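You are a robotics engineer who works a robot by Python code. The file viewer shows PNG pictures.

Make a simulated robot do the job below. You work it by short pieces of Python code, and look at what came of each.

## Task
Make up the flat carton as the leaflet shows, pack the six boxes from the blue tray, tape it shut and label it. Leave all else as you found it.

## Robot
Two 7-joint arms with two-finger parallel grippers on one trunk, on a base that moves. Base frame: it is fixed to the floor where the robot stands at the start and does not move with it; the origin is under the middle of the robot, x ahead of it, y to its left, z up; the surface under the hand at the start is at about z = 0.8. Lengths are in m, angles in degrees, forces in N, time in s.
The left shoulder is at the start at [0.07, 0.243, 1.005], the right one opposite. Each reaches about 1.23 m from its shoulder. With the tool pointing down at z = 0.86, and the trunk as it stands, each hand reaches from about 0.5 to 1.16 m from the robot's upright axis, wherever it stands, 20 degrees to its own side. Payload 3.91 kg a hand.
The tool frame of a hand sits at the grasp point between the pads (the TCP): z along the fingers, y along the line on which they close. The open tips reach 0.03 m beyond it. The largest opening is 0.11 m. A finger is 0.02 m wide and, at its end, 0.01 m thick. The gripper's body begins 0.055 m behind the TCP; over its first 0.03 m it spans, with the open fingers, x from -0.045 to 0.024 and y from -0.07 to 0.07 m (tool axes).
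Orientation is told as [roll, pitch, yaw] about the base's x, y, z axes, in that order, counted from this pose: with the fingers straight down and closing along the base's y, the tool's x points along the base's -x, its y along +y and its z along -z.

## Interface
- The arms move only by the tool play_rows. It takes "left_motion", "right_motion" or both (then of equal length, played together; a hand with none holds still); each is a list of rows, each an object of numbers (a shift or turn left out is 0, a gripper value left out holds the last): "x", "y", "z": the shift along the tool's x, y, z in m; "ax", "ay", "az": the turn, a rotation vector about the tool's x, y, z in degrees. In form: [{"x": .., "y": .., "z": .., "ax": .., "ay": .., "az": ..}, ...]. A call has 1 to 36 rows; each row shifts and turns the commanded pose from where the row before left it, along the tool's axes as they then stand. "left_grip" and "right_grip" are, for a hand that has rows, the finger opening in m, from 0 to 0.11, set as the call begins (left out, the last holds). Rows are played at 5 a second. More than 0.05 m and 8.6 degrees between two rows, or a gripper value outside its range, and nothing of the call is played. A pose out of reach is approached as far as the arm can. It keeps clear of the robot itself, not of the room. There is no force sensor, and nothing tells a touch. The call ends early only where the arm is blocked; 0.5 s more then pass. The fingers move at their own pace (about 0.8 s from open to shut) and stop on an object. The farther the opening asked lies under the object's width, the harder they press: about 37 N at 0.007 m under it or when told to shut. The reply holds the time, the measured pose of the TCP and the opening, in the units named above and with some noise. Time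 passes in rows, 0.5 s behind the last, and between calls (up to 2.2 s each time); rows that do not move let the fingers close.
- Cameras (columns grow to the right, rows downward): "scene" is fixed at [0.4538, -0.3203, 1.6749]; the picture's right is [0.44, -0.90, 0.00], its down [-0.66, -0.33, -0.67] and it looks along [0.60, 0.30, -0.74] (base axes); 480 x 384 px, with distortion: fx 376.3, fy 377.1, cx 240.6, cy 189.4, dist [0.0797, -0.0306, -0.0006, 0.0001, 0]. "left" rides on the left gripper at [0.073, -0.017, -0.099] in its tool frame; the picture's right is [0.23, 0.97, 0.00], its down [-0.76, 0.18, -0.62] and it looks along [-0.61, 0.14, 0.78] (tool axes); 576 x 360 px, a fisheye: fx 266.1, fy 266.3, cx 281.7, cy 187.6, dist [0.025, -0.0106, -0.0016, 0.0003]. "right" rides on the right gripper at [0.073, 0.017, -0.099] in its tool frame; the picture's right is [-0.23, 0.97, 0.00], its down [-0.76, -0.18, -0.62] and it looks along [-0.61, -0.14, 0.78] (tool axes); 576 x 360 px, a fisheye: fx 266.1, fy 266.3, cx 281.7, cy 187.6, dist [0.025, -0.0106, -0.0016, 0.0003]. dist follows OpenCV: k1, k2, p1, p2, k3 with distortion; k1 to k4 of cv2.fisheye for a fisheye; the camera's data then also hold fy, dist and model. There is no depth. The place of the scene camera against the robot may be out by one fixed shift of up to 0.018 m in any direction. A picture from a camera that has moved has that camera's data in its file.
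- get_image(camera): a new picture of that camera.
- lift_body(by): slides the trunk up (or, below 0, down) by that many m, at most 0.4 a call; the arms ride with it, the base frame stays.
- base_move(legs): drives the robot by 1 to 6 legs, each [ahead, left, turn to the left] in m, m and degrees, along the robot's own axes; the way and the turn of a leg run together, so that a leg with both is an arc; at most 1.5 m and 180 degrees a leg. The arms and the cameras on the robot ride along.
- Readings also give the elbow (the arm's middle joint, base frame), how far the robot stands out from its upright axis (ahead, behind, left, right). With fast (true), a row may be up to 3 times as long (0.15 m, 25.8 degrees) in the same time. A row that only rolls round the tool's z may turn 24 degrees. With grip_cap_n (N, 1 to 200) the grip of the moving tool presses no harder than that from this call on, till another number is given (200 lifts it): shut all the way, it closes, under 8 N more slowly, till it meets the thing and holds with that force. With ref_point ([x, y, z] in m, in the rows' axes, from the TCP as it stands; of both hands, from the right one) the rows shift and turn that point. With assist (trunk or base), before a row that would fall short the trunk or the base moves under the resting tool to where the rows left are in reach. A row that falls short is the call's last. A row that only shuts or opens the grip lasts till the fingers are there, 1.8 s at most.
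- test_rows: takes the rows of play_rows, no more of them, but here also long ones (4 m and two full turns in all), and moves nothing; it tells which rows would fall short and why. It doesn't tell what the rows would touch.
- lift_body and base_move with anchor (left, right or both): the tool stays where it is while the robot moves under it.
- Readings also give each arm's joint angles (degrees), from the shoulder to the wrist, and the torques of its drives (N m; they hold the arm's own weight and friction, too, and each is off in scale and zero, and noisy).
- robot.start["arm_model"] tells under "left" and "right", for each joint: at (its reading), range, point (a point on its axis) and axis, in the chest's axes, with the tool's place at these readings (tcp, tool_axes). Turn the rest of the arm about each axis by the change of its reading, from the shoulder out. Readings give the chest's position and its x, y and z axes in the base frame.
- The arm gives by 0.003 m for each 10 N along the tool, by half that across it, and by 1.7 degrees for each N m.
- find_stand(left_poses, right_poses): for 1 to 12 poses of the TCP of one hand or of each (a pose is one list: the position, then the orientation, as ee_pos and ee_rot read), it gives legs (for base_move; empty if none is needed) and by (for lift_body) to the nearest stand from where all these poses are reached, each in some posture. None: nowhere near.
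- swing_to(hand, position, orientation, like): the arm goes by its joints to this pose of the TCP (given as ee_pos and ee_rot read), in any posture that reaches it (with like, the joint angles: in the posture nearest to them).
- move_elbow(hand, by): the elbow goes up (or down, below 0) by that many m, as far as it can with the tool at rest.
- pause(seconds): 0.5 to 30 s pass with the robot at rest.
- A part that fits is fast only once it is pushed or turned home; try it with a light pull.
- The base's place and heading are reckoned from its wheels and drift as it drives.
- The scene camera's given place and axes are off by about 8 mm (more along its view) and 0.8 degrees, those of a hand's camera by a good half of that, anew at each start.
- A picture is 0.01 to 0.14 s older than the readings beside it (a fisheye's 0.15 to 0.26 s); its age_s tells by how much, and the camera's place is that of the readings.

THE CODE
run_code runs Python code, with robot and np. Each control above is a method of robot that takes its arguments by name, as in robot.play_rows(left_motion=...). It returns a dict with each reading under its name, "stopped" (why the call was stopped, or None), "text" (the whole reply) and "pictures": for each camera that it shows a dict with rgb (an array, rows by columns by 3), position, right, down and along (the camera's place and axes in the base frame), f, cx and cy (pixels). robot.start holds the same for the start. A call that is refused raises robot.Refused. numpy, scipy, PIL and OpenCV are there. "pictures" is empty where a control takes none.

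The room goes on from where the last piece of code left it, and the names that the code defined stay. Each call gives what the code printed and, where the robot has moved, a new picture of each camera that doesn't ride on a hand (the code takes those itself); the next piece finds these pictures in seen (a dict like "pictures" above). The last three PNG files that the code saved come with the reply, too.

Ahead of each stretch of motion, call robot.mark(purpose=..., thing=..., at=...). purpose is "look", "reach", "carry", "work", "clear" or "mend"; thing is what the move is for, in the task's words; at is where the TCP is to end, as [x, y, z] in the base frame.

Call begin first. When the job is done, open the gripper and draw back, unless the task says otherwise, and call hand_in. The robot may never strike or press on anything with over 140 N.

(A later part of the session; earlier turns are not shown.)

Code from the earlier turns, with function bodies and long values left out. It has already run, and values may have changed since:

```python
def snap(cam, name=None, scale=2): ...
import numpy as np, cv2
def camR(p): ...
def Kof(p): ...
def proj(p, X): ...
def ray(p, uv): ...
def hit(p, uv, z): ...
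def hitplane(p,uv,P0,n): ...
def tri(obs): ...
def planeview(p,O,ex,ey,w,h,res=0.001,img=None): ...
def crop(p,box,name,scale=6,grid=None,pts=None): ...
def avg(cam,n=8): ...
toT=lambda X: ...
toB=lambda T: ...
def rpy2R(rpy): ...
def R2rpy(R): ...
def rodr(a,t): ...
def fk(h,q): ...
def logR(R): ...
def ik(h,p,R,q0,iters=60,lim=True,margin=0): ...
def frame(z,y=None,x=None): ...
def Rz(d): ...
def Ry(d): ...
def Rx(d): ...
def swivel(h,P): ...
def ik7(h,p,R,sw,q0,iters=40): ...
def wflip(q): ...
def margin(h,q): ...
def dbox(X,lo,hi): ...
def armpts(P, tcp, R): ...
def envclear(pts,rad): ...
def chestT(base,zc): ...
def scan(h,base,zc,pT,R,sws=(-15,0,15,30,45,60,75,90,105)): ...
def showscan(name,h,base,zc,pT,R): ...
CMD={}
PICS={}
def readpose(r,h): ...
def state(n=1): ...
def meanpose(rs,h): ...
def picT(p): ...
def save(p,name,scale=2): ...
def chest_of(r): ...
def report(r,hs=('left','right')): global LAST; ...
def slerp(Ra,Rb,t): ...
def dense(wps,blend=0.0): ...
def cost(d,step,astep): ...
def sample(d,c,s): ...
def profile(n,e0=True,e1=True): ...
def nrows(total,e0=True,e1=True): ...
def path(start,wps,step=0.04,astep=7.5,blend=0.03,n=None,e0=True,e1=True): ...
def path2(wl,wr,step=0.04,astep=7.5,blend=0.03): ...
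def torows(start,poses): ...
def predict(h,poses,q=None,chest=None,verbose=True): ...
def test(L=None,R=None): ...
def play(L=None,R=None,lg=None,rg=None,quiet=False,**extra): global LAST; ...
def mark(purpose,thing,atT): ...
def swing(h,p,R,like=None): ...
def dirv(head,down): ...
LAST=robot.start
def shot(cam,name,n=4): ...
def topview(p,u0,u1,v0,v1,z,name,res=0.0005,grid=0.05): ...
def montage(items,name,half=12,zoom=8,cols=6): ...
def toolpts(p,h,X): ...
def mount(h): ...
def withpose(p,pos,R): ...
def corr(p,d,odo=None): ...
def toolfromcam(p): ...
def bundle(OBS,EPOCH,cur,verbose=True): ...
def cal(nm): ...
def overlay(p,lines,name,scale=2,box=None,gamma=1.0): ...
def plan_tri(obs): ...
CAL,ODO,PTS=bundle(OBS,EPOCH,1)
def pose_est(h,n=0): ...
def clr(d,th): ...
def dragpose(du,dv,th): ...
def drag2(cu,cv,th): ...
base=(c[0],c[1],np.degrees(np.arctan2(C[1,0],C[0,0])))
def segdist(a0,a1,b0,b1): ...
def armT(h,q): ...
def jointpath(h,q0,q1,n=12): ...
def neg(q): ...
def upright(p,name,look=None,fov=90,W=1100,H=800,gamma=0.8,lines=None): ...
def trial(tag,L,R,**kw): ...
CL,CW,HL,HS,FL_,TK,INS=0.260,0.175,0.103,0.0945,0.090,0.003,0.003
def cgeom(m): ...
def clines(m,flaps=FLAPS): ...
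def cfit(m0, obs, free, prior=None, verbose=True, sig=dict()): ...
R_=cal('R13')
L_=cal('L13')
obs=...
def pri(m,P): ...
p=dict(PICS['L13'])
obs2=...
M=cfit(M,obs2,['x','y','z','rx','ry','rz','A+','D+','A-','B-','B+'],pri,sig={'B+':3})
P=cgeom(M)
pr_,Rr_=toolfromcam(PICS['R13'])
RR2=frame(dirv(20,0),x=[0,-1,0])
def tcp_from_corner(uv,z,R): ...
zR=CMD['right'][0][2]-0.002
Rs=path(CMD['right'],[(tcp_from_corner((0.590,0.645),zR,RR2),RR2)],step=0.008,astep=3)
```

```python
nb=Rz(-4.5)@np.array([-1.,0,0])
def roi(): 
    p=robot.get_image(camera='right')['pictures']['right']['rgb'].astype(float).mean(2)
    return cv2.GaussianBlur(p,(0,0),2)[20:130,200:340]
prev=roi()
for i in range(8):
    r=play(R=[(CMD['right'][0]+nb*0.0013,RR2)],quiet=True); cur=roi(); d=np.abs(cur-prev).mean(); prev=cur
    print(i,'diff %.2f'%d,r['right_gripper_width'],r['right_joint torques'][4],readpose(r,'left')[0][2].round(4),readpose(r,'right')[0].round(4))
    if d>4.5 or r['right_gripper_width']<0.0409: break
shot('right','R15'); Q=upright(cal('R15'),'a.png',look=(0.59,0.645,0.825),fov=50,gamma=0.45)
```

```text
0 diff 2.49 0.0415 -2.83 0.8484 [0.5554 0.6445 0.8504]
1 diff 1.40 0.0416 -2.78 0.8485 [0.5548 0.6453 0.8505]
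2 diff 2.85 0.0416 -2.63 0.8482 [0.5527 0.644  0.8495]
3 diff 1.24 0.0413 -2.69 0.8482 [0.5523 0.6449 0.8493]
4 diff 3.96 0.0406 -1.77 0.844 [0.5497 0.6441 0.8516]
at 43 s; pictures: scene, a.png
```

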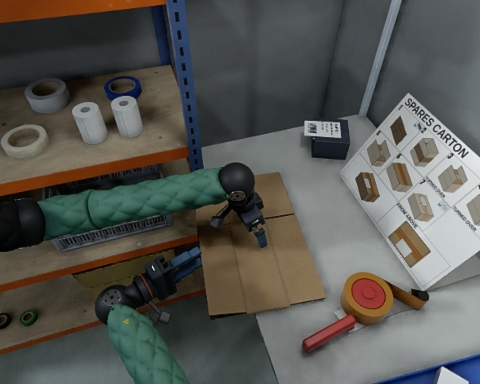

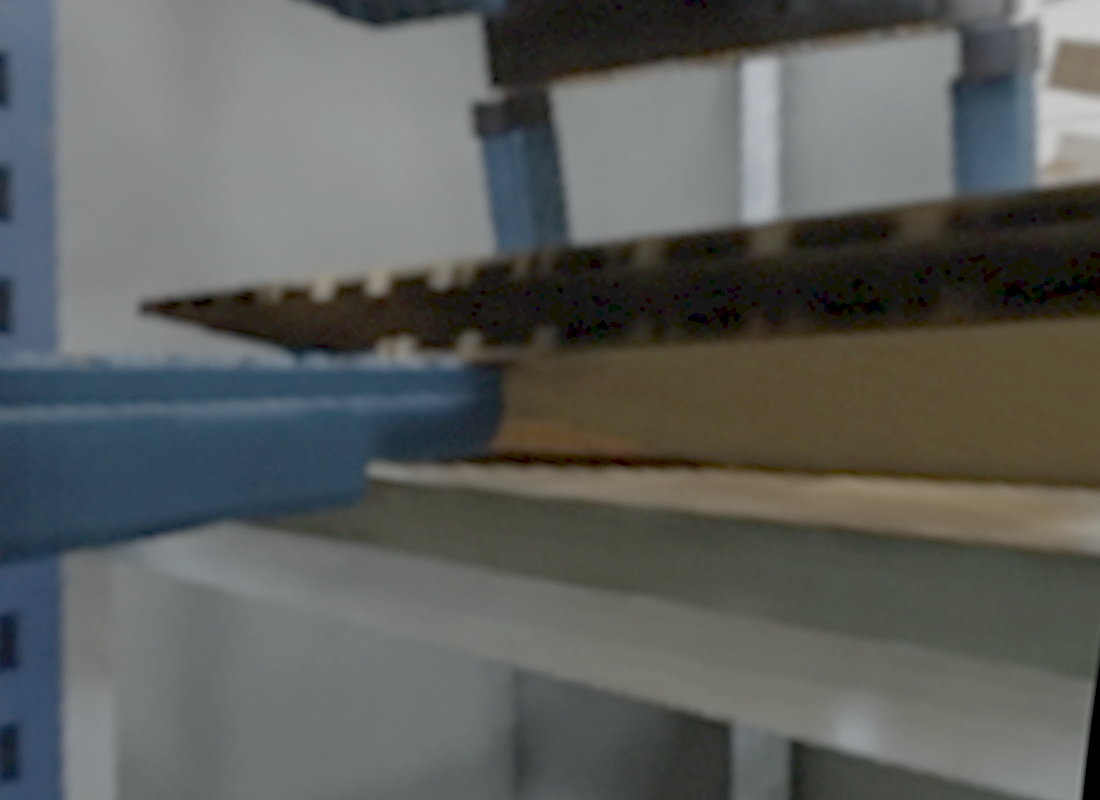

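```python
shot('right','R15'); Q=upright(cal('R15'),'a.png',look=(0.59,0.645,0.825),fov=60,gamma=0.45)
```

```text
at 43 s; pictures: a.png
```

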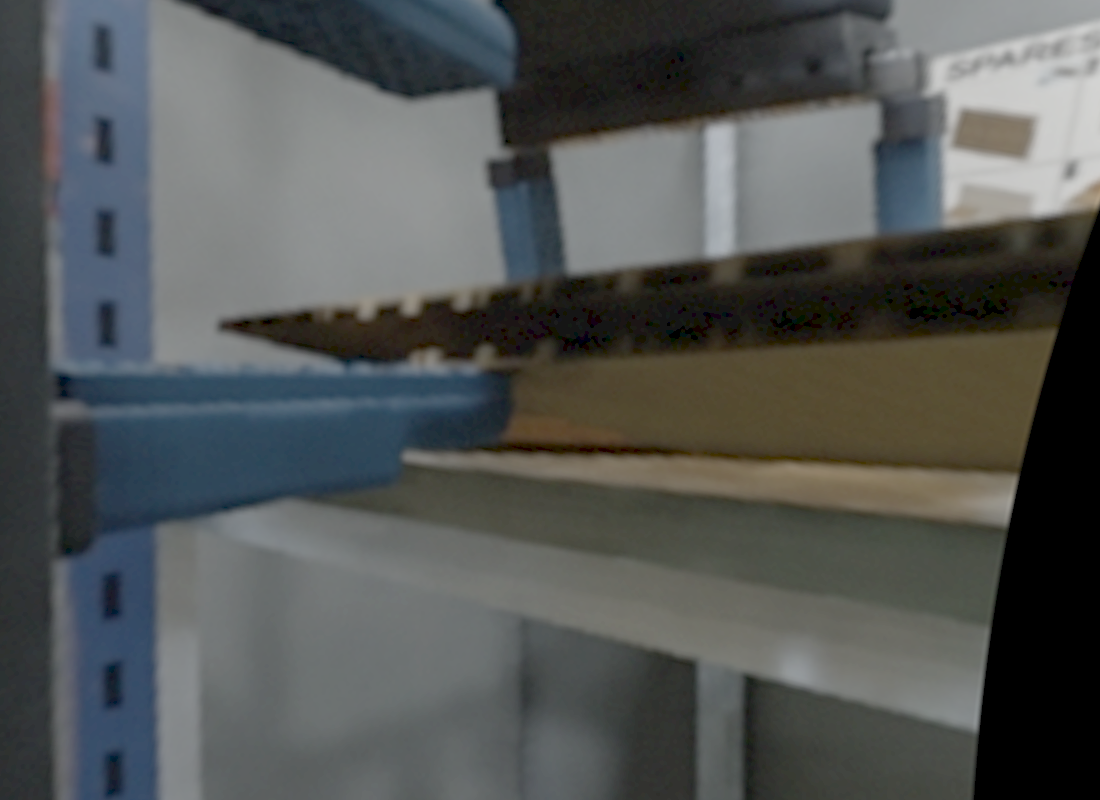

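```python
r=robot.pause(seconds=0.5); report(r)
shot('right','R15'); Q=upright(cal('R15'),'a.png',look=(0.59,0.645,0.825),fov=60,gamma=0.45)
```

```text
t 43.7 stopped: None
  left p [0.7269 0.7216 0.8439] z [ 0.22  0.04 -0.98] w 0.1096  err [0.3 3.3 7.9] mm [ 0.8 -0.3  0.1] deg
     q [ 28.6  29.2 -42.6 101.8  36.1 -90.7  23.4] sw 46 elbow [0.19 0.78 0.96] tau [18.88, 11.19, 8.22, 6.03, 0.27, -0.06, -0.02]
  right p [0.5497 0.6441 0.8513] z [ 0.94  0.34 -0.  ] w 0.0407  err [-2.3 -0.1 -0.2] mm [-0.2  0.2 -0.1] deg
     q [ 20.7   7.3 -80.2  97.  -68.6 -93.4  -3.2] sw 31 elbow [0.55 0.11 0.86] tau [17.75, -11.8, 9.51, 14.44, -1.43, 0.05, 0.03]
at 44 s; pictures: scene, a.png
```

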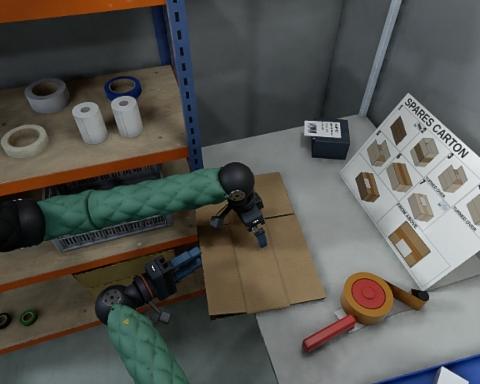

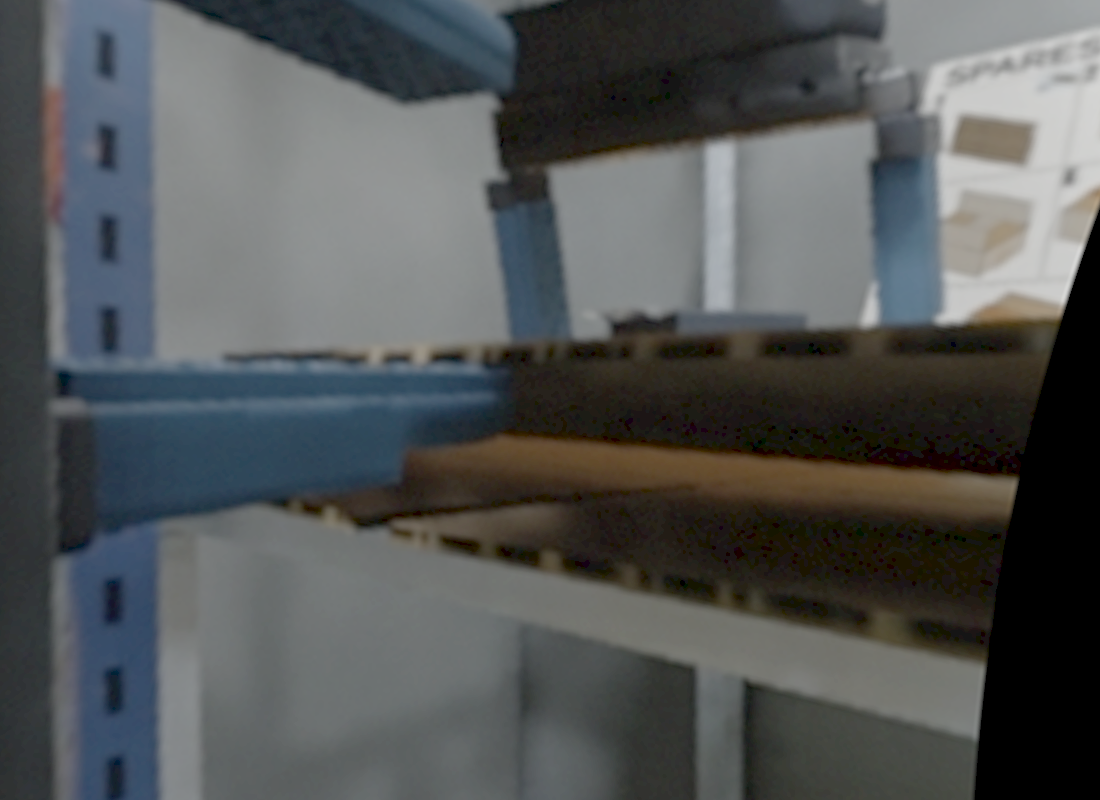

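```python
shot('left','L15'); shot('scene','S15'); S=cal('S15'); L_=cal('L15'); R_=cal('R15')
M1=dict(c=np.array([0.724,0.708,0.806]),R=Rz(-4.5)@np.stack([[0,1,0],[0,0,-1],[-1,0,0]],1).astype(float),al=3.0,f={'A+':-13})
def featmontage(m,pics,keys,name,**kw):
    P=cgeom(m); items=[]
    for nm,p in pics:
        for k in keys[nm]:
            uv=proj(p,P[k]); items.append((nm+' '+k,p,uv))
    montage(items,name,**kw)
featmontage(M1,[('S',S),('L',L_)],{'S':['A+0','A+h0','A-h0','A-0','B-0','B-1','A+1'],'L':['A+r1','B+r0','A-r1','B-r0','B+h1']},'a.png')
```

```text
at 44 s; pictures: a.png
```

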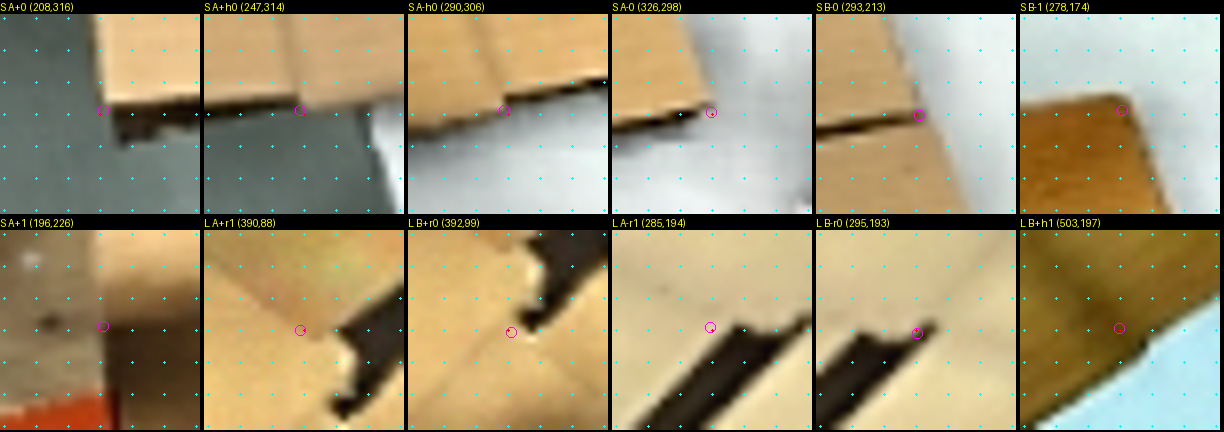

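```python
obs=[(S,'A+0',(208.6,314.8)),(S,'A+h0',(247,313.6)),(S,'A-h0',(290.2,305.6)),(S,'A-0',(325.8,296.9)),(S,'B-0',(294,213)),(S,'B-1',(278.5,171.6)),
(L_,'A+r1',(393.7,88)),(L_,'B+r0',(395,99.3)),(L_,'A-r1',(288,193)),(L_,'B-r0',(297.6,192.3)),(L_,'B+h1',(506.5,199.5))]
prR,RrR=toolfromcam(PICS['R15']); cor=prR+RrR@np.array([0.0095,0.0203,0.03]); print(cor)
def pri(m,P): 
    n=np.cross(P['A+1i']-P['A+0i'],P['A+r0i']-P['A+0i']); n/=np.linalg.norm(n)
    return [((cor-P['A+0i'])@n)/0.001,(P['C-h0'][2]-0.8)/0.001,(P['C+h1'][2]-0.8)/0.001,(P['A-h1'][2]-0.812)/0.001]
M1=cfit(M1,obs,['x','y','z','rx','ry','rz','A+'],pri); P=cgeom(M1); print(P['A+0i'],P['A+1i'])
def flapframe(m,f,phi=None):
    # origin at hinge start (mid-thickness), e along the hinge, d along the flap outward, n inward normal
    mm=dict(m); mm['f']=dict(m['f'])
    if phi is not None: mm['f'][f]=phi
    P=cgeom(mm); e=P[f[0]+f[1]+'h1m']-P[f+'h0m']; e/=np.linalg.norm(e); d=(P[f+'0m']-P[f+'r0m'])/FL_; n=(P[f+'0i']-P[f+'0'])/TK
    return P[f+'h0m'],e,d,n
def pinchpose(m,f,s,depth,obl,phi=None,off=0.0,xs=-1):
    # TCP at s along the hinge, depth inside the edge, off along the inward normal; tool z leans by obl toward +e; tool x toward xs*e
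    o,e,d,n=flapframe(m,f,phi); a=np.radians(obl); z=-d*np.cos(a)+e*np.sin(a)
    return o+e*s+d*(FL_-depth)+n*off, frame(z,x=xs*e)
o,e,d,n=flapframe(M1,'A+'); pc=CMD['right'][0]; print('now s,depth,off',(pc-o)@e,FL_-(pc-o)@d,(pc-o)@n)
w1=(pc+0.010*Rz(-4.5)@np.array([1.,0,0])+[0,0,0.001],Rz(-4.5)@Ry(5)@Rz(4.5)@RR2)
w2=pinchpose(M1,'A+',0.115,-0.002,24,-18,off=-0.0185)
w3=pinchpose(M1,'A+',0.09,0.014,24,-19,off=-0.0185)
w4=pinchpose(M1,'A+',0.09,0.014,24,-19,off=0)
for w in (w1,w2,w3,w4): print(w[0].round(4),w[1][:,2].round(2),'tip pad',(w[0]+w[1]@[0,0.02,0.03]).round(4))
Rs=path(CMD['right'],[w1,w2,w3],step=0.009,astep=4,blend=0.004); test(R=Rs+[w4])
```

```text
[0.58279995 0.64624984 0.82974338]
A+0:0.7 A+h0:0.3 A-h0:0.7 A-0:0.9 B-0:1.2 B-1:1.9 A+r1:1.0 B+r0:0.8 A-r1:0.4 B-r0:0.7 B+h1:1.5
x -0.8(0.4) y 1.5(0.5) z -0.3(0.6) rx 0.6(0.3) ry 0.7(0.4) rz 0.4(0.2) A+ -0.4(1.1)
c [0.7232 0.7095 0.8057] ea [0.072 0.997 0.01 ] h [-0.997  0.072  0.014] al 3.0 {'A+': -13.4, 'B+': 0.0, 'C+': 0.0, 'D+': 0.0, 'A-': 0.0, 'B-': 0.0, 'C-': 0.0, 'D-': 0.0}
[0.56900839 0.50542352 0.82931576] [0.58729662 0.75875146 0.83186489]
now s,depth,off 0.14038959460194367 -0.031141275901384602 -0.012116427385797946
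[0.562  0.6434 0.8525] [ 0.94  0.34 -0.08] tip pad [0.5884 0.6538 0.8302]
[0.5835 0.6164 0.8571] [ 0.89  0.35 -0.29] tip pad [0.6039 0.6274 0.8294]
[0.5976 0.5904 0.8528] [ 0.89  0.35 -0.3 ] tip pad [0.6175 0.6014 0.8248]
[0.5914 0.591  0.8354] [ 0.89  0.35 -0.3 ] tip pad [0.6112 0.6021 0.8074]
predict right n 11 ikerr 0.0001 margin 23 (j6) {'shelf': np.float64(0.316), 'table': np.float64(0.048), 'wall': np.float64(0.511)} q_end [ 16.  14. -72. 106. -52. -88.  -0.] sw 28
every row is in reach
at 44 s; pictures: scene
```

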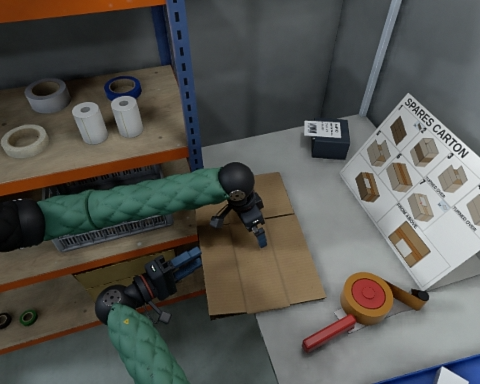

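```python
mark('reach','flat carton',w4[0])
play(R=Rs,quiet=True)
Rs=[w3]+path(w3,[w4],n=3)
play(R=Rs,rg=0.0)
shot('right','R16'); shot('left','L16'); Q=upright(cal('R16'),'a.png',look=(0.6,0.62,0.825),fov=80,gamma=0.45); pose_est('right'); pose_est('left')
```

```text
t 47.6 stopped: None
  right p [0.5912 0.5914 0.8385] z [ 0.89  0.35 -0.29] w 0.0029  err [-0.2  0.4  3.1] mm [-0.6 -1.   0.2] deg
     q [ 16.7  13.4 -72.7 106.9 -52.7 -89.3  -1.1] sw 29 elbow [0.56 0.04 0.86] tau [13.11, -6.31, 5.38, 11.47, 0.11, -0.12, 0.36]
right cam-derived err [0.8 1.9 2.1] reading err [-0.2  0.4  3.1]
left cam-derived err [2.1 1.1 8.4] reading err [2.9 0.1 9.6]
at 48 s; pictures: scene, a.png
```

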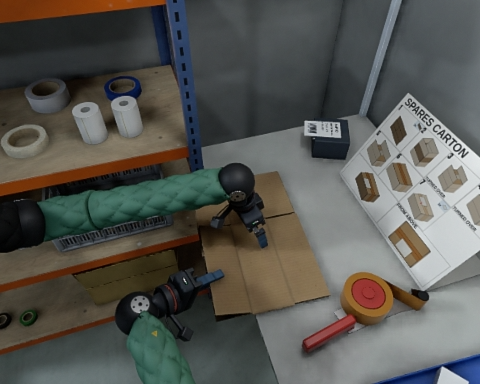

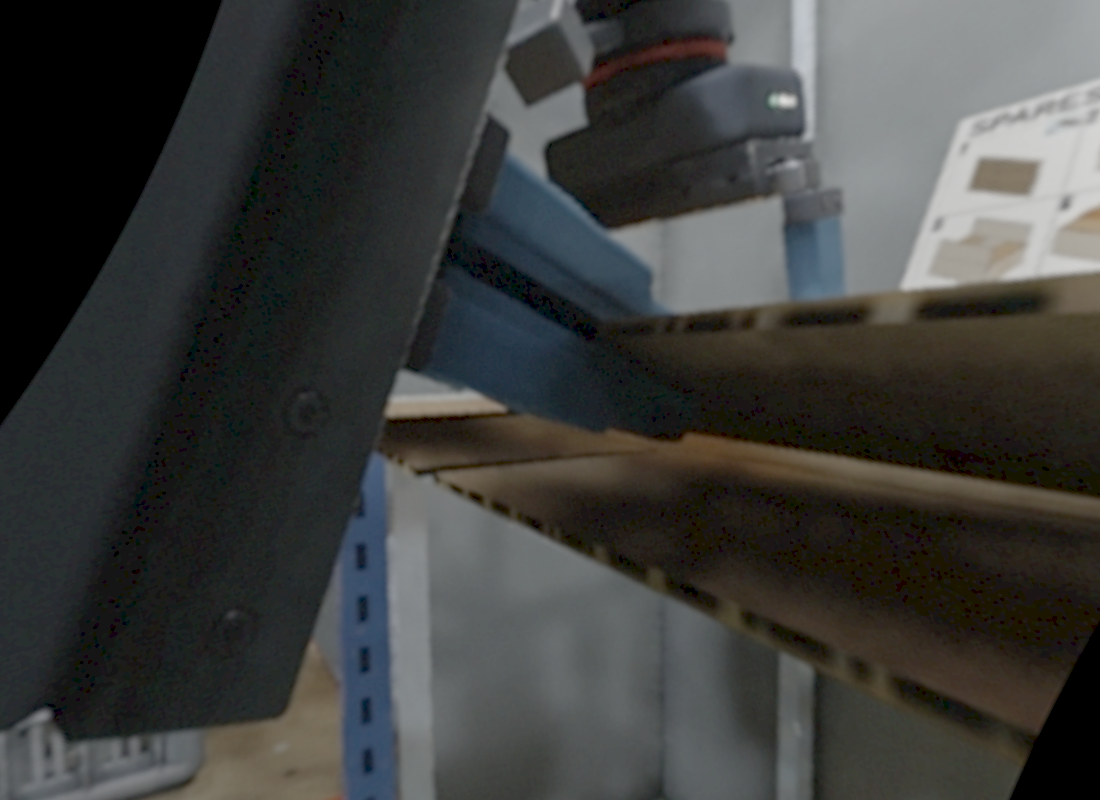

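```python
shot('scene','S16'); S=cal('S16'); L_=cal('L16'); R_=cal('R16')
M2=dict(M1); M2['f']={'A+':-19}; M2['R']=Rz(2)@M1['R']
featmontage(M2,[('S',S),('L',L_),('R',R_)],{'S':['A+0','A+h0','A-h0','A-0','B-0','B-1'],'L':['A+r1','B+r0','A-r1','B-r0','B+h1'],'R':['C+1i']},'a.png',half=16,zoom=6)
def standing(cu,cv,psi,al=90,z=None,up='+'):
    ea=dirv(psi,0); h=np.array([0,0,1.]) if up=='+' else np.array([0,0,-1.])
    return dict(c=np.array([cu,cv,0.8+HL/2+FL_ if z is None else z]),R=np.stack([ea,np.cross(h,ea),h],1),al=al,f={})
for zc_ in (1.364,1.47):
  for psi in (30,45):
    Ms=standing(0.85,0.68,psi)
    for obl in (12,24):
        pl=pinchpose(Ms,'C+',CL-0.065,0.016,-obl,xs=-1); showscan('zc %.2f psi %d obl %d L'%(zc_,psi,obl),'left',base,zc_,*pl)
    prr=pinchpose(Ms,'A+',0.09,0.014,24); showscan('   R','right',base,zc_,*prr)
print(pl,prr)
for hd in (5,12,20):
    for zc_ in (1.364,1.47):
        rs=scan('left',base,zc_,(0.6,0.74,0.8015),frame(dirv(hd,0),x=[0,1,0]),(0,15,30,45))
        print(hd,zc_,[ (r[0],r[1][4:].round(0)) for r in rs])
```

```text
zc 1.36 psi 30 obl 12 L | -15:X m-8 c19 | 0:X m-10 c20 | 15:X m-8 c19 | 30:X m-4 c12 | 45: m3 c4 | 60:X m13 c-2 | 75:X m23 c-6 | 90:X m35 c-8 | 105:X m35 c-7 
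zc 1.36 psi 30 obl 24 L | -15: m1 c20 | 0:X m-3 c21 | 15: m1 c21 | 30: m4 c12 | 45: m11 c4 | 60:X m19 c-2 | 75:X m28 c-6 | 90:X m30 c-8 | 105:X m30 c-8 
   R | -15: m2 c15 | 0: m1 c8 | 15: m1 c4 | 30: m3 c8 | 45: m8 c14 | 60: m16 c22 | 75: m25 c31 | 90: m35 c32 | 105: m36 c31 
zc 1.36 psi 45 obl 12 L | -15:X m-8 c20 | 0:X m-12 c21 | 15:X m-11 c22 | 30:X m-7 c13 | 45:X m0 c5 | 60:X m9 c-1 | 75:X m19 c-5 | 90:X m31 c-7 | 105:X m33 c-7 
zc 1.36 psi 45 obl 24 L | -15: m2 c21 | 0:X m-1 c22 | 15:X m-2 c23 | 30:X m0 c14 | 45: m4 c5 | 60:X m12 c-1 | 75:X m21 c-5 | 90:X m29 c-7 | 105:X m29 c-7 
   R | -15: m4 c13 | 0: m3 c7 | 15: m5 c5 | 30: m8 c8 | 45: m15 c14 | 60: m22 c22 | 75: m32 c31 | 90: m38 c31 | 105: m36 c31 
zc 1.47 psi 30 obl 12 L | -15:X m0 c20 | 0:X m-2 c20 | 15: m1 c19 | 30: m5 c14 | 45: m11 c6 | 60:X m20 c0 | 75:X m30 c-4 | 90:X m39 c-7 | 105:X m34 c-7 
zc 1.47 psi 30 obl 24 L | -15:X m0 c21 | 0:X m-2 c21 | 15: m10 c21 | 30: m15 c15 | 45: m20 c7 | 60:X m27 c0 | 75:X m34 c-5 | 90:X m34 c-7 | 105:X m33 c-7 
   R | -15: m5 c22 | 0: m12 c15 | 15: m11 c12 | 30: m13 c15 | 45: m17 c20 | 60: m23 c28 | 75: m31 c36 | 90: m40 c33 | 105: m33 c32 
zc 1.47 psi 45 obl 12 L | -15: m1 c23 | 0:X m-1 c23 | 15:X m-1 c23 | 30: m2 c15 | 45: m8 c7 | 60:X m16 c0 | 75:X m26 c-4 | 90:X m36 c-6 | 105:X m33 c-6 
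zc 1.47 psi 45 obl 24 L | -15: m5 c25 | 0: m9 c25 | 15: m8 c25 | 30: m9 c16 | 45: m13 c7 | 60:X m19 c0 | 75:X m27 c-4 | 90:X m33 c-6 | 105:X m32 c-6 
   R | -15: m5 c20 | 0: m14 c15 | 15: m15 c13 | 30: m18 c15 | 45: m23 c21 | 60: m30 c28 | 75: m38 c36 | 90: m42 c32 | 105: m34 c31 
(array([0.74216622, 0.6959099 , 1.067     ]), array([[ 0.64597419,  0.70710678,  0.28760624],
       [ 0.64597419, -0.70710678,  0.28760624],
       [ 0.40673664, -0.        , -0.91354546]])) (array([0.88358757, 0.58984389, 1.069     ]), array([[-0.64597419, -0.70710678,  0.28760624],
       [-0.64597419,  0.70710678,  0.28760624],
       [-0.40673664,  0.        , -0.91354546]]))
5 1.364 [(0, array([  89.,  -39., -178.])), (15, array([  99.,  -26., -180.])), (30, array([118., -15., 169.])), (45, array([-178.,   -8.,  113.]))]
5 1.47 [(0, array([103., -40., 163.])), (15, array([120., -30., 156.])), (30, array([145., -21., 138.])), (45, array([-175.,  -19.,  107.]))]
12 1.364 [(0, array([  89.,  -29., -178.])), (15, array([ 99., -17., 179.])), (30, array([139.,  -5., 147.])), (45, array([-112.,  -10.,   46.]))]
12 1.47 [(0, array([109., -31., 158.])), (15, array([131., -21., 145.])), (30, array([171., -16., 114.])), (45, array([-143.,  -18.,   76.]))]
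20 1.364 [(0, array([  88.,  -17., -178.])), (15, array([103.,  -5., 175.])), (30, array([  83.,    8., -156.])), (45, array([  93.,   20., -158.]))]
20 1.47 [(0, array([122., -21., 146.])), (15, array([161., -14., 116.])), (30, array([-144.,  -15.,   70.])), (45, array([-114.,  -24.,   49.]))]
at 48 s; pictures: a.png
```

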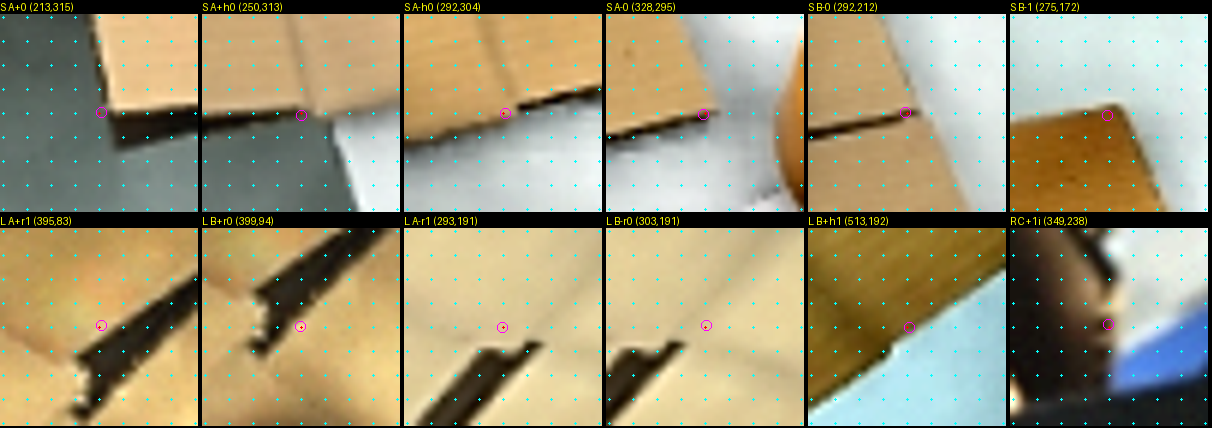

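```python
obs=[(S,'A+0',(214.3,314.6)),(S,'A+h0',(251.6,313.6)),(S,'A-h0',(294.5,304.3)),(S,'A-0',(330.3,294.5)),(S,'B-0',(294,211.7)),(S,'B-1',(277,170.6)),
(L_,'A+r1',(390.7,88)),(L_,'B+r0',(392,99)),(L_,'A-r1',(290.3,194.3)),(L_,'B-r0',(299.6,193.6)),(L_,'B+h1',(510.7,196.5))]
prR,RrR=toolfromcam(PICS['R16'])
def pri(m,P): 
    o,e,d,n=flapframe(m,'A+')
    return [((prR-o)@n)/0.001,(P['C-h0'][2]-0.8)/0.001,(P['C+h1'][2]-0.8)/0.001,(P['A-h1'][2]-0.812)/0.001]
M2=cfit(M2,obs,['x','y','z','rx','ry','rz','A+'],pri); P=cgeom(M2); print(P['C+1i'],P['B+0i'],P['A+1i'])
o,e,d,n=flapframe(M2,'A+'); print('right pinch s,depth',(prR-o)@e,FL_-(prR-o)@d,'obl',np.degrees(np.arcsin(RrR[:,2]@e)))
Mflat=dict(M2); ea=M2['R'][:,0].copy(); ea[2]=0; ea/=np.linalg.norm(ea); Mflat['R']=np.stack([ea,[0,0,-1],np.cross(ea,[0,0,-1])],1); Mflat['c']=np.r_[M2['c'][:2],0.806]
gl=pinchpose(Mflat,'C+',CL-0.057,0.014,-20,xs=-1); print(gl[0],gl[1].round(2))
pre=(gl[0]-0.062*gl[1][:,2]+[0,0.006,0],gl[1])
pL,RL=CMD['left']
Lp=path(CMD['left'],[(pL+[0,0.005,0.06],RL),((0.65,0.77,0.93),slerp(RL,gl[1],0.4)),((0.555,0.765,0.885),slerp(RL,gl[1],0.85)),(pre[0]+[0,0.01,0.02],gl[1]),pre],step=0.03,astep=8)
test(L=Lp+path(pre,[gl],step=0.015))
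qs=predict('left',Lp); print(np.array(qs).round(0))
```

```text
A+0:0.8 A+h0:0.4 A-h0:0.6 A-0:1.2 B-0:0.8 B-1:1.9 A+r1:1.0 B+r0:1.5 A-r1:0.7 B-r0:0.3 B+h1:1.7
x 4.0(0.5) y -0.5(0.5) z 0.1(0.6) rx 0.1(0.3) ry 0.0(0.4) rz -0.1(0.2) A+ 0.4(1.2)
c [0.7272 0.709  0.8058] ea [0.038 0.999 0.012] h [-0.999  0.038  0.014] al 3.0 {'A+': -18.6, 'B+': 0.0, 'C+': 0.0, 'D+': 0.0, 'A-': 0.0, 'B-': 0.0, 'C-': 0.0, 'D-': 0.0}
[0.5842767  0.67480815 0.8041896 ] [0.59184644 0.75966079 0.8111602 ] [0.59196442 0.75338661 0.8399941 ]
right pinch s,depth 0.09658200771318907 0.006125034869665147 obl 22.143851668236934
[0.60035205 0.72821775 0.8014206 ] [[-0.31  0.    0.95]
 [ 0.95  0.    0.31]
 [ 0.    1.   -0.  ]]
predict left n 25 ikerr 0.0002 margin 21 (j4) {'shelf': np.float64(0.001), 'table': np.float64(0.177), 'wall': np.float64(0.196)} q_end [ 11.  48. -58. 106. -77. -42.  29.] sw 73
every row is in reach
predict left n 19 ikerr 0.0001 margin 21 (j4) {'shelf': np.float64(0.001), 'table': np.float64(0.177), 'wall': np.float64(0.196)} q_end [  6.  52. -59. 111. -80. -45.  31.] sw 78
[[ 29.  29. -42. 101.  37. -91.  23.]
 [ 30.  29. -41. 103.  38. -93.  23.]
 [ 31.  31. -42. 106.  37. -94.  22.]
 [ 30.  34. -44. 109.  33. -91.  20.]
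 [ 30.  37. -46. 112.  28. -88.  17.]
 [ 29.  40. -47. 115.  23. -85.  15.]
 [ 28.  43. -49. 117.  18. -81.  13.]
 [ 27.  45. -50. 119.  13. -77.  11.]
 [ 25.  48. -52. 121.   6. -73.  10.]
 [ 23.  50. -53. 122.  -2. -68.  10.]
 [ 21.  52. -54. 123. -10. -64.  10.]
 [ 18.  54. -55. 123. -19. -59.  11.]
 [ 16.  56. -56. 123. -29. -55.  13.]
 [ 13.  57. -56. 122. -39. -51.  16.]
 [ 10.  57. -56. 120. -52. -47.  20.]
 [  8.  56. -57. 117. -64. -45.  24.]
 [  7.  54. -58. 113. -76. -45.  29.]
 [  6.  53. -59. 111. -80. -45.  31.]
 [  6.  52. -59. 111. -80. -45.  31.]]
at 48 s; pictures: scene
```

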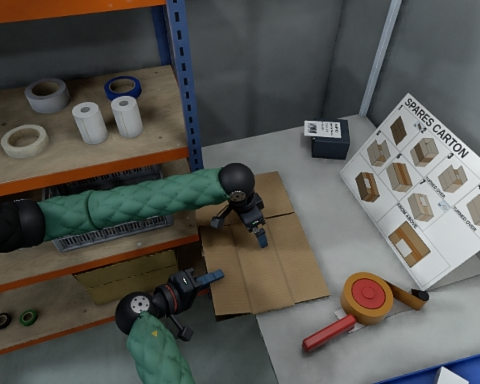

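```python
def flap_to_tool(m,f,pose):
    o,e,d,n=flapframe(m,f); B=np.stack([e,d,np.cross(e,d)],1); return B.T@(pose[0]-o),B.T@pose[1]
def tool_on_flap(m,f,rel):
    o,e,d,n=flapframe(m,f); B=np.stack([e,d,np.cross(e,d)],1); return o+B@rel[0],B@rel[1]
def cpose(c,roll,pitch,yaw,al,f=None):
    Rb=np.stack([[0,1.,0],[0,0,-1.],[-1.,0,0]],1)
    return dict(c=np.array(c,float),R=Rz(yaw)@Ry(pitch)@Rx(roll)@Rb,al=al,f=f or {})
from scipy.interpolate import PchipInterpolator
def keytraj(keys,relL,relR,step=0.03,astep=6.5):
    K=np.array(keys,float); sp=PchipInterpolator(np.arange(len(K)),K); ts=np.linspace(0,len(K)-1,60*len(K))
    ms=[cpose(k[:3],k[3],k[4],k[5],k[6],{'A+':k[7]}) for k in sp(ts)]
    dl=[tool_on_flap(m,'C+',relL) for m in ms]; dr=[tool_on_flap(m,'A+',relR) for m in ms]
    c=np.r_[0,np.cumsum(np.maximum(np.diff(cost(dl,step,astep)),np.diff(cost(dr,step,astep))))]
    n=nrows(c[-1]); ss=profile(n)[0]*c[-1]; tt=np.interp(ss,c,ts)
    ms=[cpose(k[:3],k[3],k[4],k[5],k[6],{'A+':k[7]}) for k in sp(tt)]
    return [tool_on_flap(m,'C+',relL) for m in ms],[tool_on_flap(m,'A+',relR) for m in ms],ms
relR=flap_to_tool(M2,'A+',(prR,RrR)); relL=flap_to_tool(Mflat,'C+',gl)
keys=[(0.727,0.709,0.906,0,0,-2,3,-19),(0.73,0.70,0.935,12,0,0,25,-2),(0.76,0.68,1.01,55,12,5,70,0),(0.80,0.68,1.04,88,45,18,115,0),(0.84,0.68,1.0,90,82,30,90,0),(0.845,0.68,0.9415,90,90,32,90,0)]
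Lo,Ro,ms=keytraj(keys,relL,relR)
c,C=chest_of(LAST)
for sw0 in (25,10):
    q0,_=ik7('left',C.T@(pL+[0,0.005,0.06]-c),C.T@RL,sw0,LAST['left_joint angles'])
    qs=predict('left',Lp[2:]+path(pre,[gl],step=0.015),q=q0)
    qs2=predict('left',Lo,q=qs[-1],chest=(c+[0,0,0.1],C)); print(np.array(qs2)[::3].round(0))
qs3=predict('right',Ro,chest=(c+[0,0,0.1],C)); print(np.array(qs3)[::3].round(0))
print('lowest',[round(min(v[2] for v in cgeom(m).values()),3) for m in ms][::2])
```

```text
predict left n 23 ikerr 0.0002 margin 13 (j6) {'shelf': np.float64(0.092), 'table': np.float64(0.206), 'wall': np.float64(0.287)} q_end [-10.  30. -25. 106. -90. -16.  23.] sw 41
predict left n 27 ikerr 0.1429 margin 0 (j2) {'shelf': np.float64(0.15), 'table': np.float64(0.213), 'wall': np.float64(0.345)} q_end [  26.   18.  -28.  110. -161.  106.   32.] sw 28
[[ -10.   30.  -25.  106.  -90.  -16.   23.]
 [ -10.   29.  -27.  105. -101.  -22.   21.]
 [ -10.   27.  -26.  107. -105.  -20.    4.]
 [ -12.   23.  -19.  110. -105.  -11.  -18.]
 [ -16.    3.   -1.  115. -120.   18.  -35.]
 [ -14.   -6.    5.  123. -146.   40.  -31.]
 [  -5.  -23.   13.  129. -164.   68.  -38.]
 [   5.  -23.   16.  126. -164.   87.  -32.]
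 [  26.   18.  -28.  112. -161.  107.   32.]]
predict left n 23 ikerr 0.0002 margin 9 (j6) {'shelf': np.float64(0.183), 'table': np.float64(0.196), 'wall': np.float64(0.376)} q_end [-15.  14.  -9. 106. -58.   3. -21.] sw 20
predict left n 27 ikerr 0.1429 margin 0 (j2) {'shelf': np.float64(0.15), 'table': np.float64(0.213), 'wall': np.float64(0.345)} q_end [  26.   18.  -28.  110. -161.  106.   32.] sw 28
[[ -15.   13.   -9.  106.  -58.    3.  -22.]
 [ -17.    2.   -1.  105.  -65.   13.  -35.]
 [ -16.   -3.    2.  107.  -71.   18.  -51.]
 [ -16.    1.   -1.  110.  -81.   15.  -57.]
 [ -16.    2.   -0.  115. -119.   19.  -36.]
 [ -14.   -7.    5.  123. -146.   40.  -31.]
 [  -5.  -23.   13.  129. -164.   68.  -38.]
 [   5.  -23.   16.  126. -164.   87.  -32.]
 [  26.   18.  -28.  112. -161.  107.   32.]]
predict right n 27 ikerr 0.0002 margin 8 (j6) {'shelf': np.float64(0.369), 'table': np.float64(0.11), 'wall': np.float64(0.458)} q_end [  28.    6.  -28.  103.    8. -105.   31.] sw 19
[[  17.   13.  -74.  105.  -55.  -89.   -1.]
 [  19.   15.  -78.  102.  -71.  -89.   11.]
 [  19.   17.  -76.  105.  -75.  -88.   28.]
 [  18.   17.  -72.  108.  -75.  -88.   43.]
 [  18.   15.  -66.  113.  -67.  -88.   54.]
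 [  18.   12.  -57.  118.  -52.  -88.   56.]
 [  21.   10.  -45.  120.  -29.  -92.   48.]
 [  24.    8.  -35.  116.   -8. -100.   39.]
 [  29.    6.  -29.  105.    7. -107.   31.]]
lowest [np.float64(0.899), np.float64(0.892), np.float64(0.883), np.float64(0.874), np.float64(0.865), np.float64(0.854), np.float64(0.837), np.float64(0.825), np.float64(0.821), np.float64(0.825), np.float64(0.835), np.float64(0.843), np.float64(0.826), np.float64(0.8)]
at 48 s; pictures: none, as the robot has not moved
```

```python
def cpoints(m,n=8):
    pts=[]
    for ln,_ in clines(m):
        for a,b in zip(ln[:-1],ln[1:]): pts.append(np.linspace(a,b,n))
    return np.concatenate(pts)
LFn=np.cross(PTS['lfBR']-PTS['lfBL'],PTS['lfTL']-PTS['lfBL']); LFn/=np.linalg.norm(LFn); LFn*=-np.sign(LFn[0])
def leafdist(X):
    a=PTS['lfBL']; e1=PTS['lfBR']-a; e2=PTS['lfTL']-a; l1=np.linalg.norm(e1); l2=np.linalg.norm(e2); e1=e1/l1; e2=e2/l2
    Y=np.stack([(X-a)@e1,(X-a)@e2,(X-a)@LFn],-1); return dbox(Y,[0,0,-0.1],[l1,l2,0])
def cclear(m):
    X=cpoints(m,16)
    return dict(post=dbox(X,[0.2,0.952,0],[0.647,1.3,2]).min(),gun=min(dbox(X,[0.875,0.39,0.8],[1.06,0.508,0.857]).min(),dbox(X,[0.75,0.38,0.8],[0.88,0.45,0.85]).min()),leaf=leafdist(X).min(),low=X[X[:,0]>0.66][:,2].min()-0.8)
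q0,_=ik7('left',C.T@(pL+[0,0.005,0.06]-c),C.T@RL,28,LAST['left_joint angles'])
qg=predict('left',Lp[2:]+path(pre,[gl],step=0.015),q=q0)[-1]
keys=[(0.727,0.709,0.906,0,0,-2,3,-19),(0.73,0.70,0.935,8,8,4,25,-2),(0.76,0.68,1.0,42,32,18,70,0),(0.80,0.68,1.03,85,62,28,115,0),(0.845,0.68,0.99,90,84,32,90,0),(0.85,0.68,0.9415,90,90,32,90,0)]
Lo,Ro,ms=keytraj(keys,relL,relR)
qs2=predict('left',Lo,q=qg,chest=(c+[0,0,0.1],C)); print(np.array(qs2)[::2].round(0))
qs3=predict('right',Ro,chest=(c+[0,0,0.1],C))
for m in ms[::2]: print({k:round(float(v),3) for k,v in cclear(m).items()})
```

```text
predict left n 23 ikerr 0.0002 margin 14 (j6) {'shelf': np.float64(0.077), 'table': np.float64(0.206), 'wall': np.float64(0.272)} q_end [ -7.  35. -31. 106. -86. -22.  23.] sw 48
predict left n 24 ikerr 0.0001 margin 12 (j4) {'shelf': np.float64(0.002), 'table': np.float64(0.225), 'wall': np.float64(0.197)} q_end [  41.   34.  -52.  109.   37.  -94. -127.] sw 55
[[  -7.   35.  -31.  107.  -86.  -22.   22.]
 [  -8.   33.  -32.  111.  -67.  -27.   -6.]
 [  -5.   35.  -37.  115.  -55.  -39.  -27.]
 [  -1.   37.  -42.  119.  -48.  -49.  -45.]
 [   3.   38.  -46.  123.  -40.  -58.  -61.]
 [   7.   40.  -49.  126.  -32.  -65.  -76.]
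 [  13.   42.  -52.  129.  -23.  -71.  -89.]
 [  19.   45.  -54.  131.  -11.  -75. -101.]
 [  26.   45.  -54.  132.    5.  -81. -113.]
 [  35.   41.  -52.  127.   22.  -90. -120.]
 [  40.   37.  -51.  117.   33.  -94. -124.]
 [  41.   34.  -51.  110.   38.  -95. -127.]]
predict right n 24 ikerr 0.0001 margin 8 (j6) {'shelf': np.float64(0.37), 'table': np.float64(0.11), 'wall': np.float64(0.453)} q_end [  28.    5.  -27.  102.    6. -105.   29.] sw 17
{'post': 0.025, 'gun': 0.056, 'leaf': 0.212, 'low': 0.099}
{'post': 0.043, 'gun': 0.059, 'leaf': 0.216, 'low': 0.076}
{'post': 0.063, 'gun': 0.055, 'leaf': 0.212, 'low': 0.053}
{'post': 0.086, 'gun': 0.049, 'leaf': 0.198, 'low': 0.036}
{'post': 0.111, 'gun': 0.045, 'leaf': 0.191, 'low': 0.022}
{'post': 0.135, 'gun': 0.053, 'leaf': 0.195, 'low': 0.01}
{'post': 0.164, 'gun': 0.067, 'leaf': 0.193, 'low': 0.005}
{'post': 0.193, 'gun': 0.085, 'leaf': 0.166, 'low': 0.009}
{'post': 0.222, 'gun': 0.1, 'leaf': 0.135, 'low': 0.023}
{'post': 0.236, 'gun': 0.088, 'leaf': 0.102, 'low': 0.039}
{'post': 0.245, 'gun': 0.075, 'leaf': 0.084, 'low': 0.039}
{'post': 0.249, 'gun': 0.07, 'leaf': 0.064, 'low': 0.008}
at 48 s; pictures: none, as the robot has not moved
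```

```python
mark('clear','flat carton',pL+[0,0.005,0.06])
play(L=path(CMD['left'],[(pL+[0,0.005,0.06],RL)],step=0.025))
mark('reach','flat carton',gl[0])
r=robot.move_elbow(hand='left',by=-0.10); report(r)
Lp=path(CMD['left'],[((0.65,0.77,0.93),slerp(RL,gl[1],0.4)),((0.555,0.765,0.885),slerp(RL,gl[1],0.85)),(pre[0]+[0,0.01,0.02],gl[1]),pre],step=0.03,astep=8)
test(L=Lp+path(pre,[gl],step=0.015))
shot('right','R17'); Q=upright(cal('R17'),'a.png',look=(0.6,0.62,0.825),fov=80,gamma=0.45)
```

```text
t 49.4 stopped: None
  left p [0.7262 0.724  0.8961] z [ 0.22  0.02 -0.98] w 0.1103  err [-0.3  0.7  0.1] mm [-0.2 -0.2  0.2] deg
     q [ 30.5  29.8 -40.6 105.2  39.2 -95.3  24.4] sw 46 elbow [0.2  0.79 0.96] tau [31.92, 10.21, 15.45, 13.95, -0.23, 0.25, -0.2]
t 51.0 stopped: None
  left p [0.7264 0.7236 0.8963] z [ 0.21  0.02 -0.98] w 0.1103  err [-0.1  0.3  0.3] mm [-0.4 -0.1  0. ] deg
     q [  18.3    7.9  -15.2  105.1   15.8 -107.6    0.3] sw 13 elbow [0.24 0.61 0.87] tau [28.84, 2.78, 6.31, 16.32, -0.13, 0.51, -0.23]
  right p [0.5889 0.5911 0.8363] z [ 0.89  0.35 -0.29] w 0.0029  err [-2.4  0.1  0.9] mm [ 0.1 -0.8  0.3] deg
     q [ 16.5  13.5 -72.8 106.9 -53.  -89.   -0.4] sw 28 elbow [0.56 0.04 0.86] tau [13.93, -4.62, 5.57, 13.03, -0.12, 0.1, 0.2]
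predict left n 23 ikerr 0.0002 margin 9 (j6) {'shelf': np.float64(0.162), 'table': np.float64(0.198), 'wall': np.float64(0.357)} q_end [-16.  13.  -8. 106. -66.   4. -14.] sw 18
every row is in reach
at 51 s; pictures: scene, a.png
```

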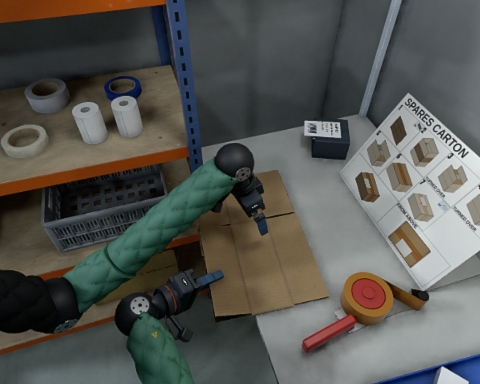

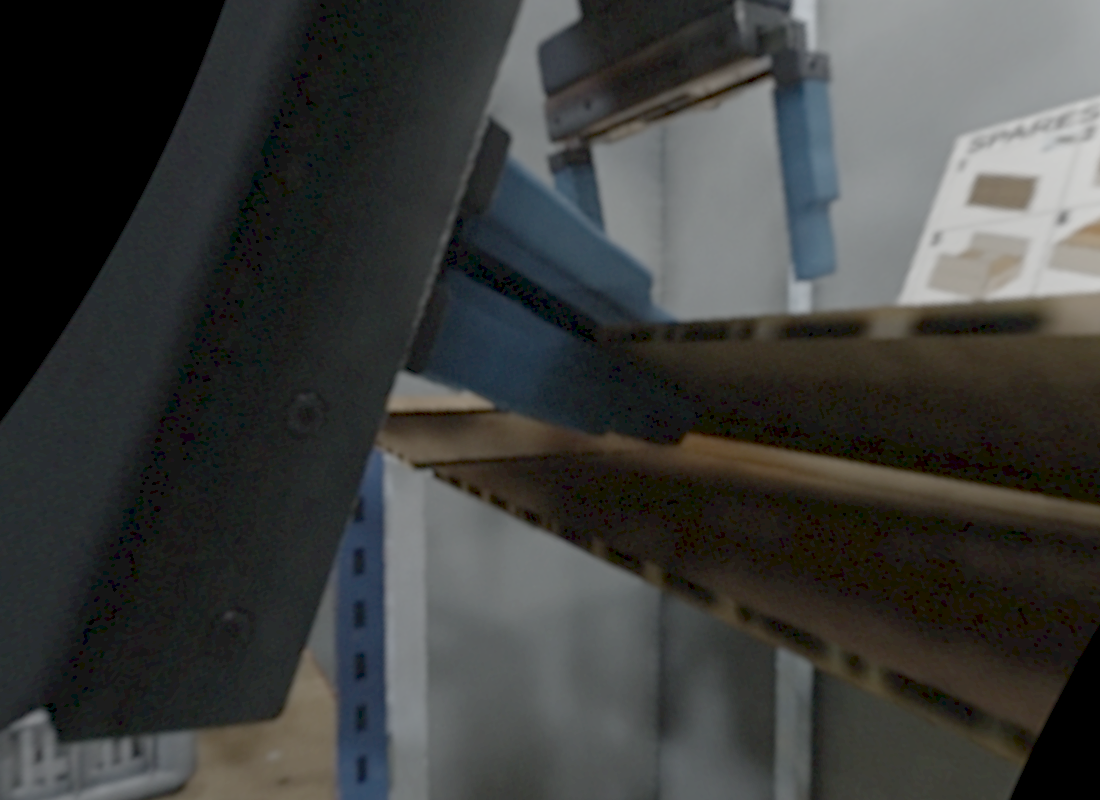

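```python
play(L=Lp,lg=0.014); pose_est('left')
shot('left','L18'); shot('scene','S18')
Q=upright(cal('L18'),'a.png',look=(0.6,0.72,0.81),fov=60,gamma=0.5,lines=clines(M2,['A+','B+','C+','D+'])[4:])
Q=upright(cal('L18'),'b.png',look=(0.6,0.72,0.81),fov=60,gamma=0.5)
```

```text
t 55.0 stopped: None
  left p [0.5427 0.7149 0.8009] z [ 0.95  0.31 -0.  ] w 0.0144  err [ 1.4 -0.3 -0.5] mm [0.1 0.  0.4] deg
     q [-22.5  10.1  -2.9 111.2 -67.5   8.5 -14.5] sw 16 elbow [-0.08  0.43  0.86] tau [1.19, 6.59, 4.89, 18.95, -0.05, 0.37, -0.16]
left cam-derived err [ 0.7 -1.6 -0.3] reading err [ 1.4 -0.3 -0.5]
at 55 s; pictures: scene, a.png, b.png
```

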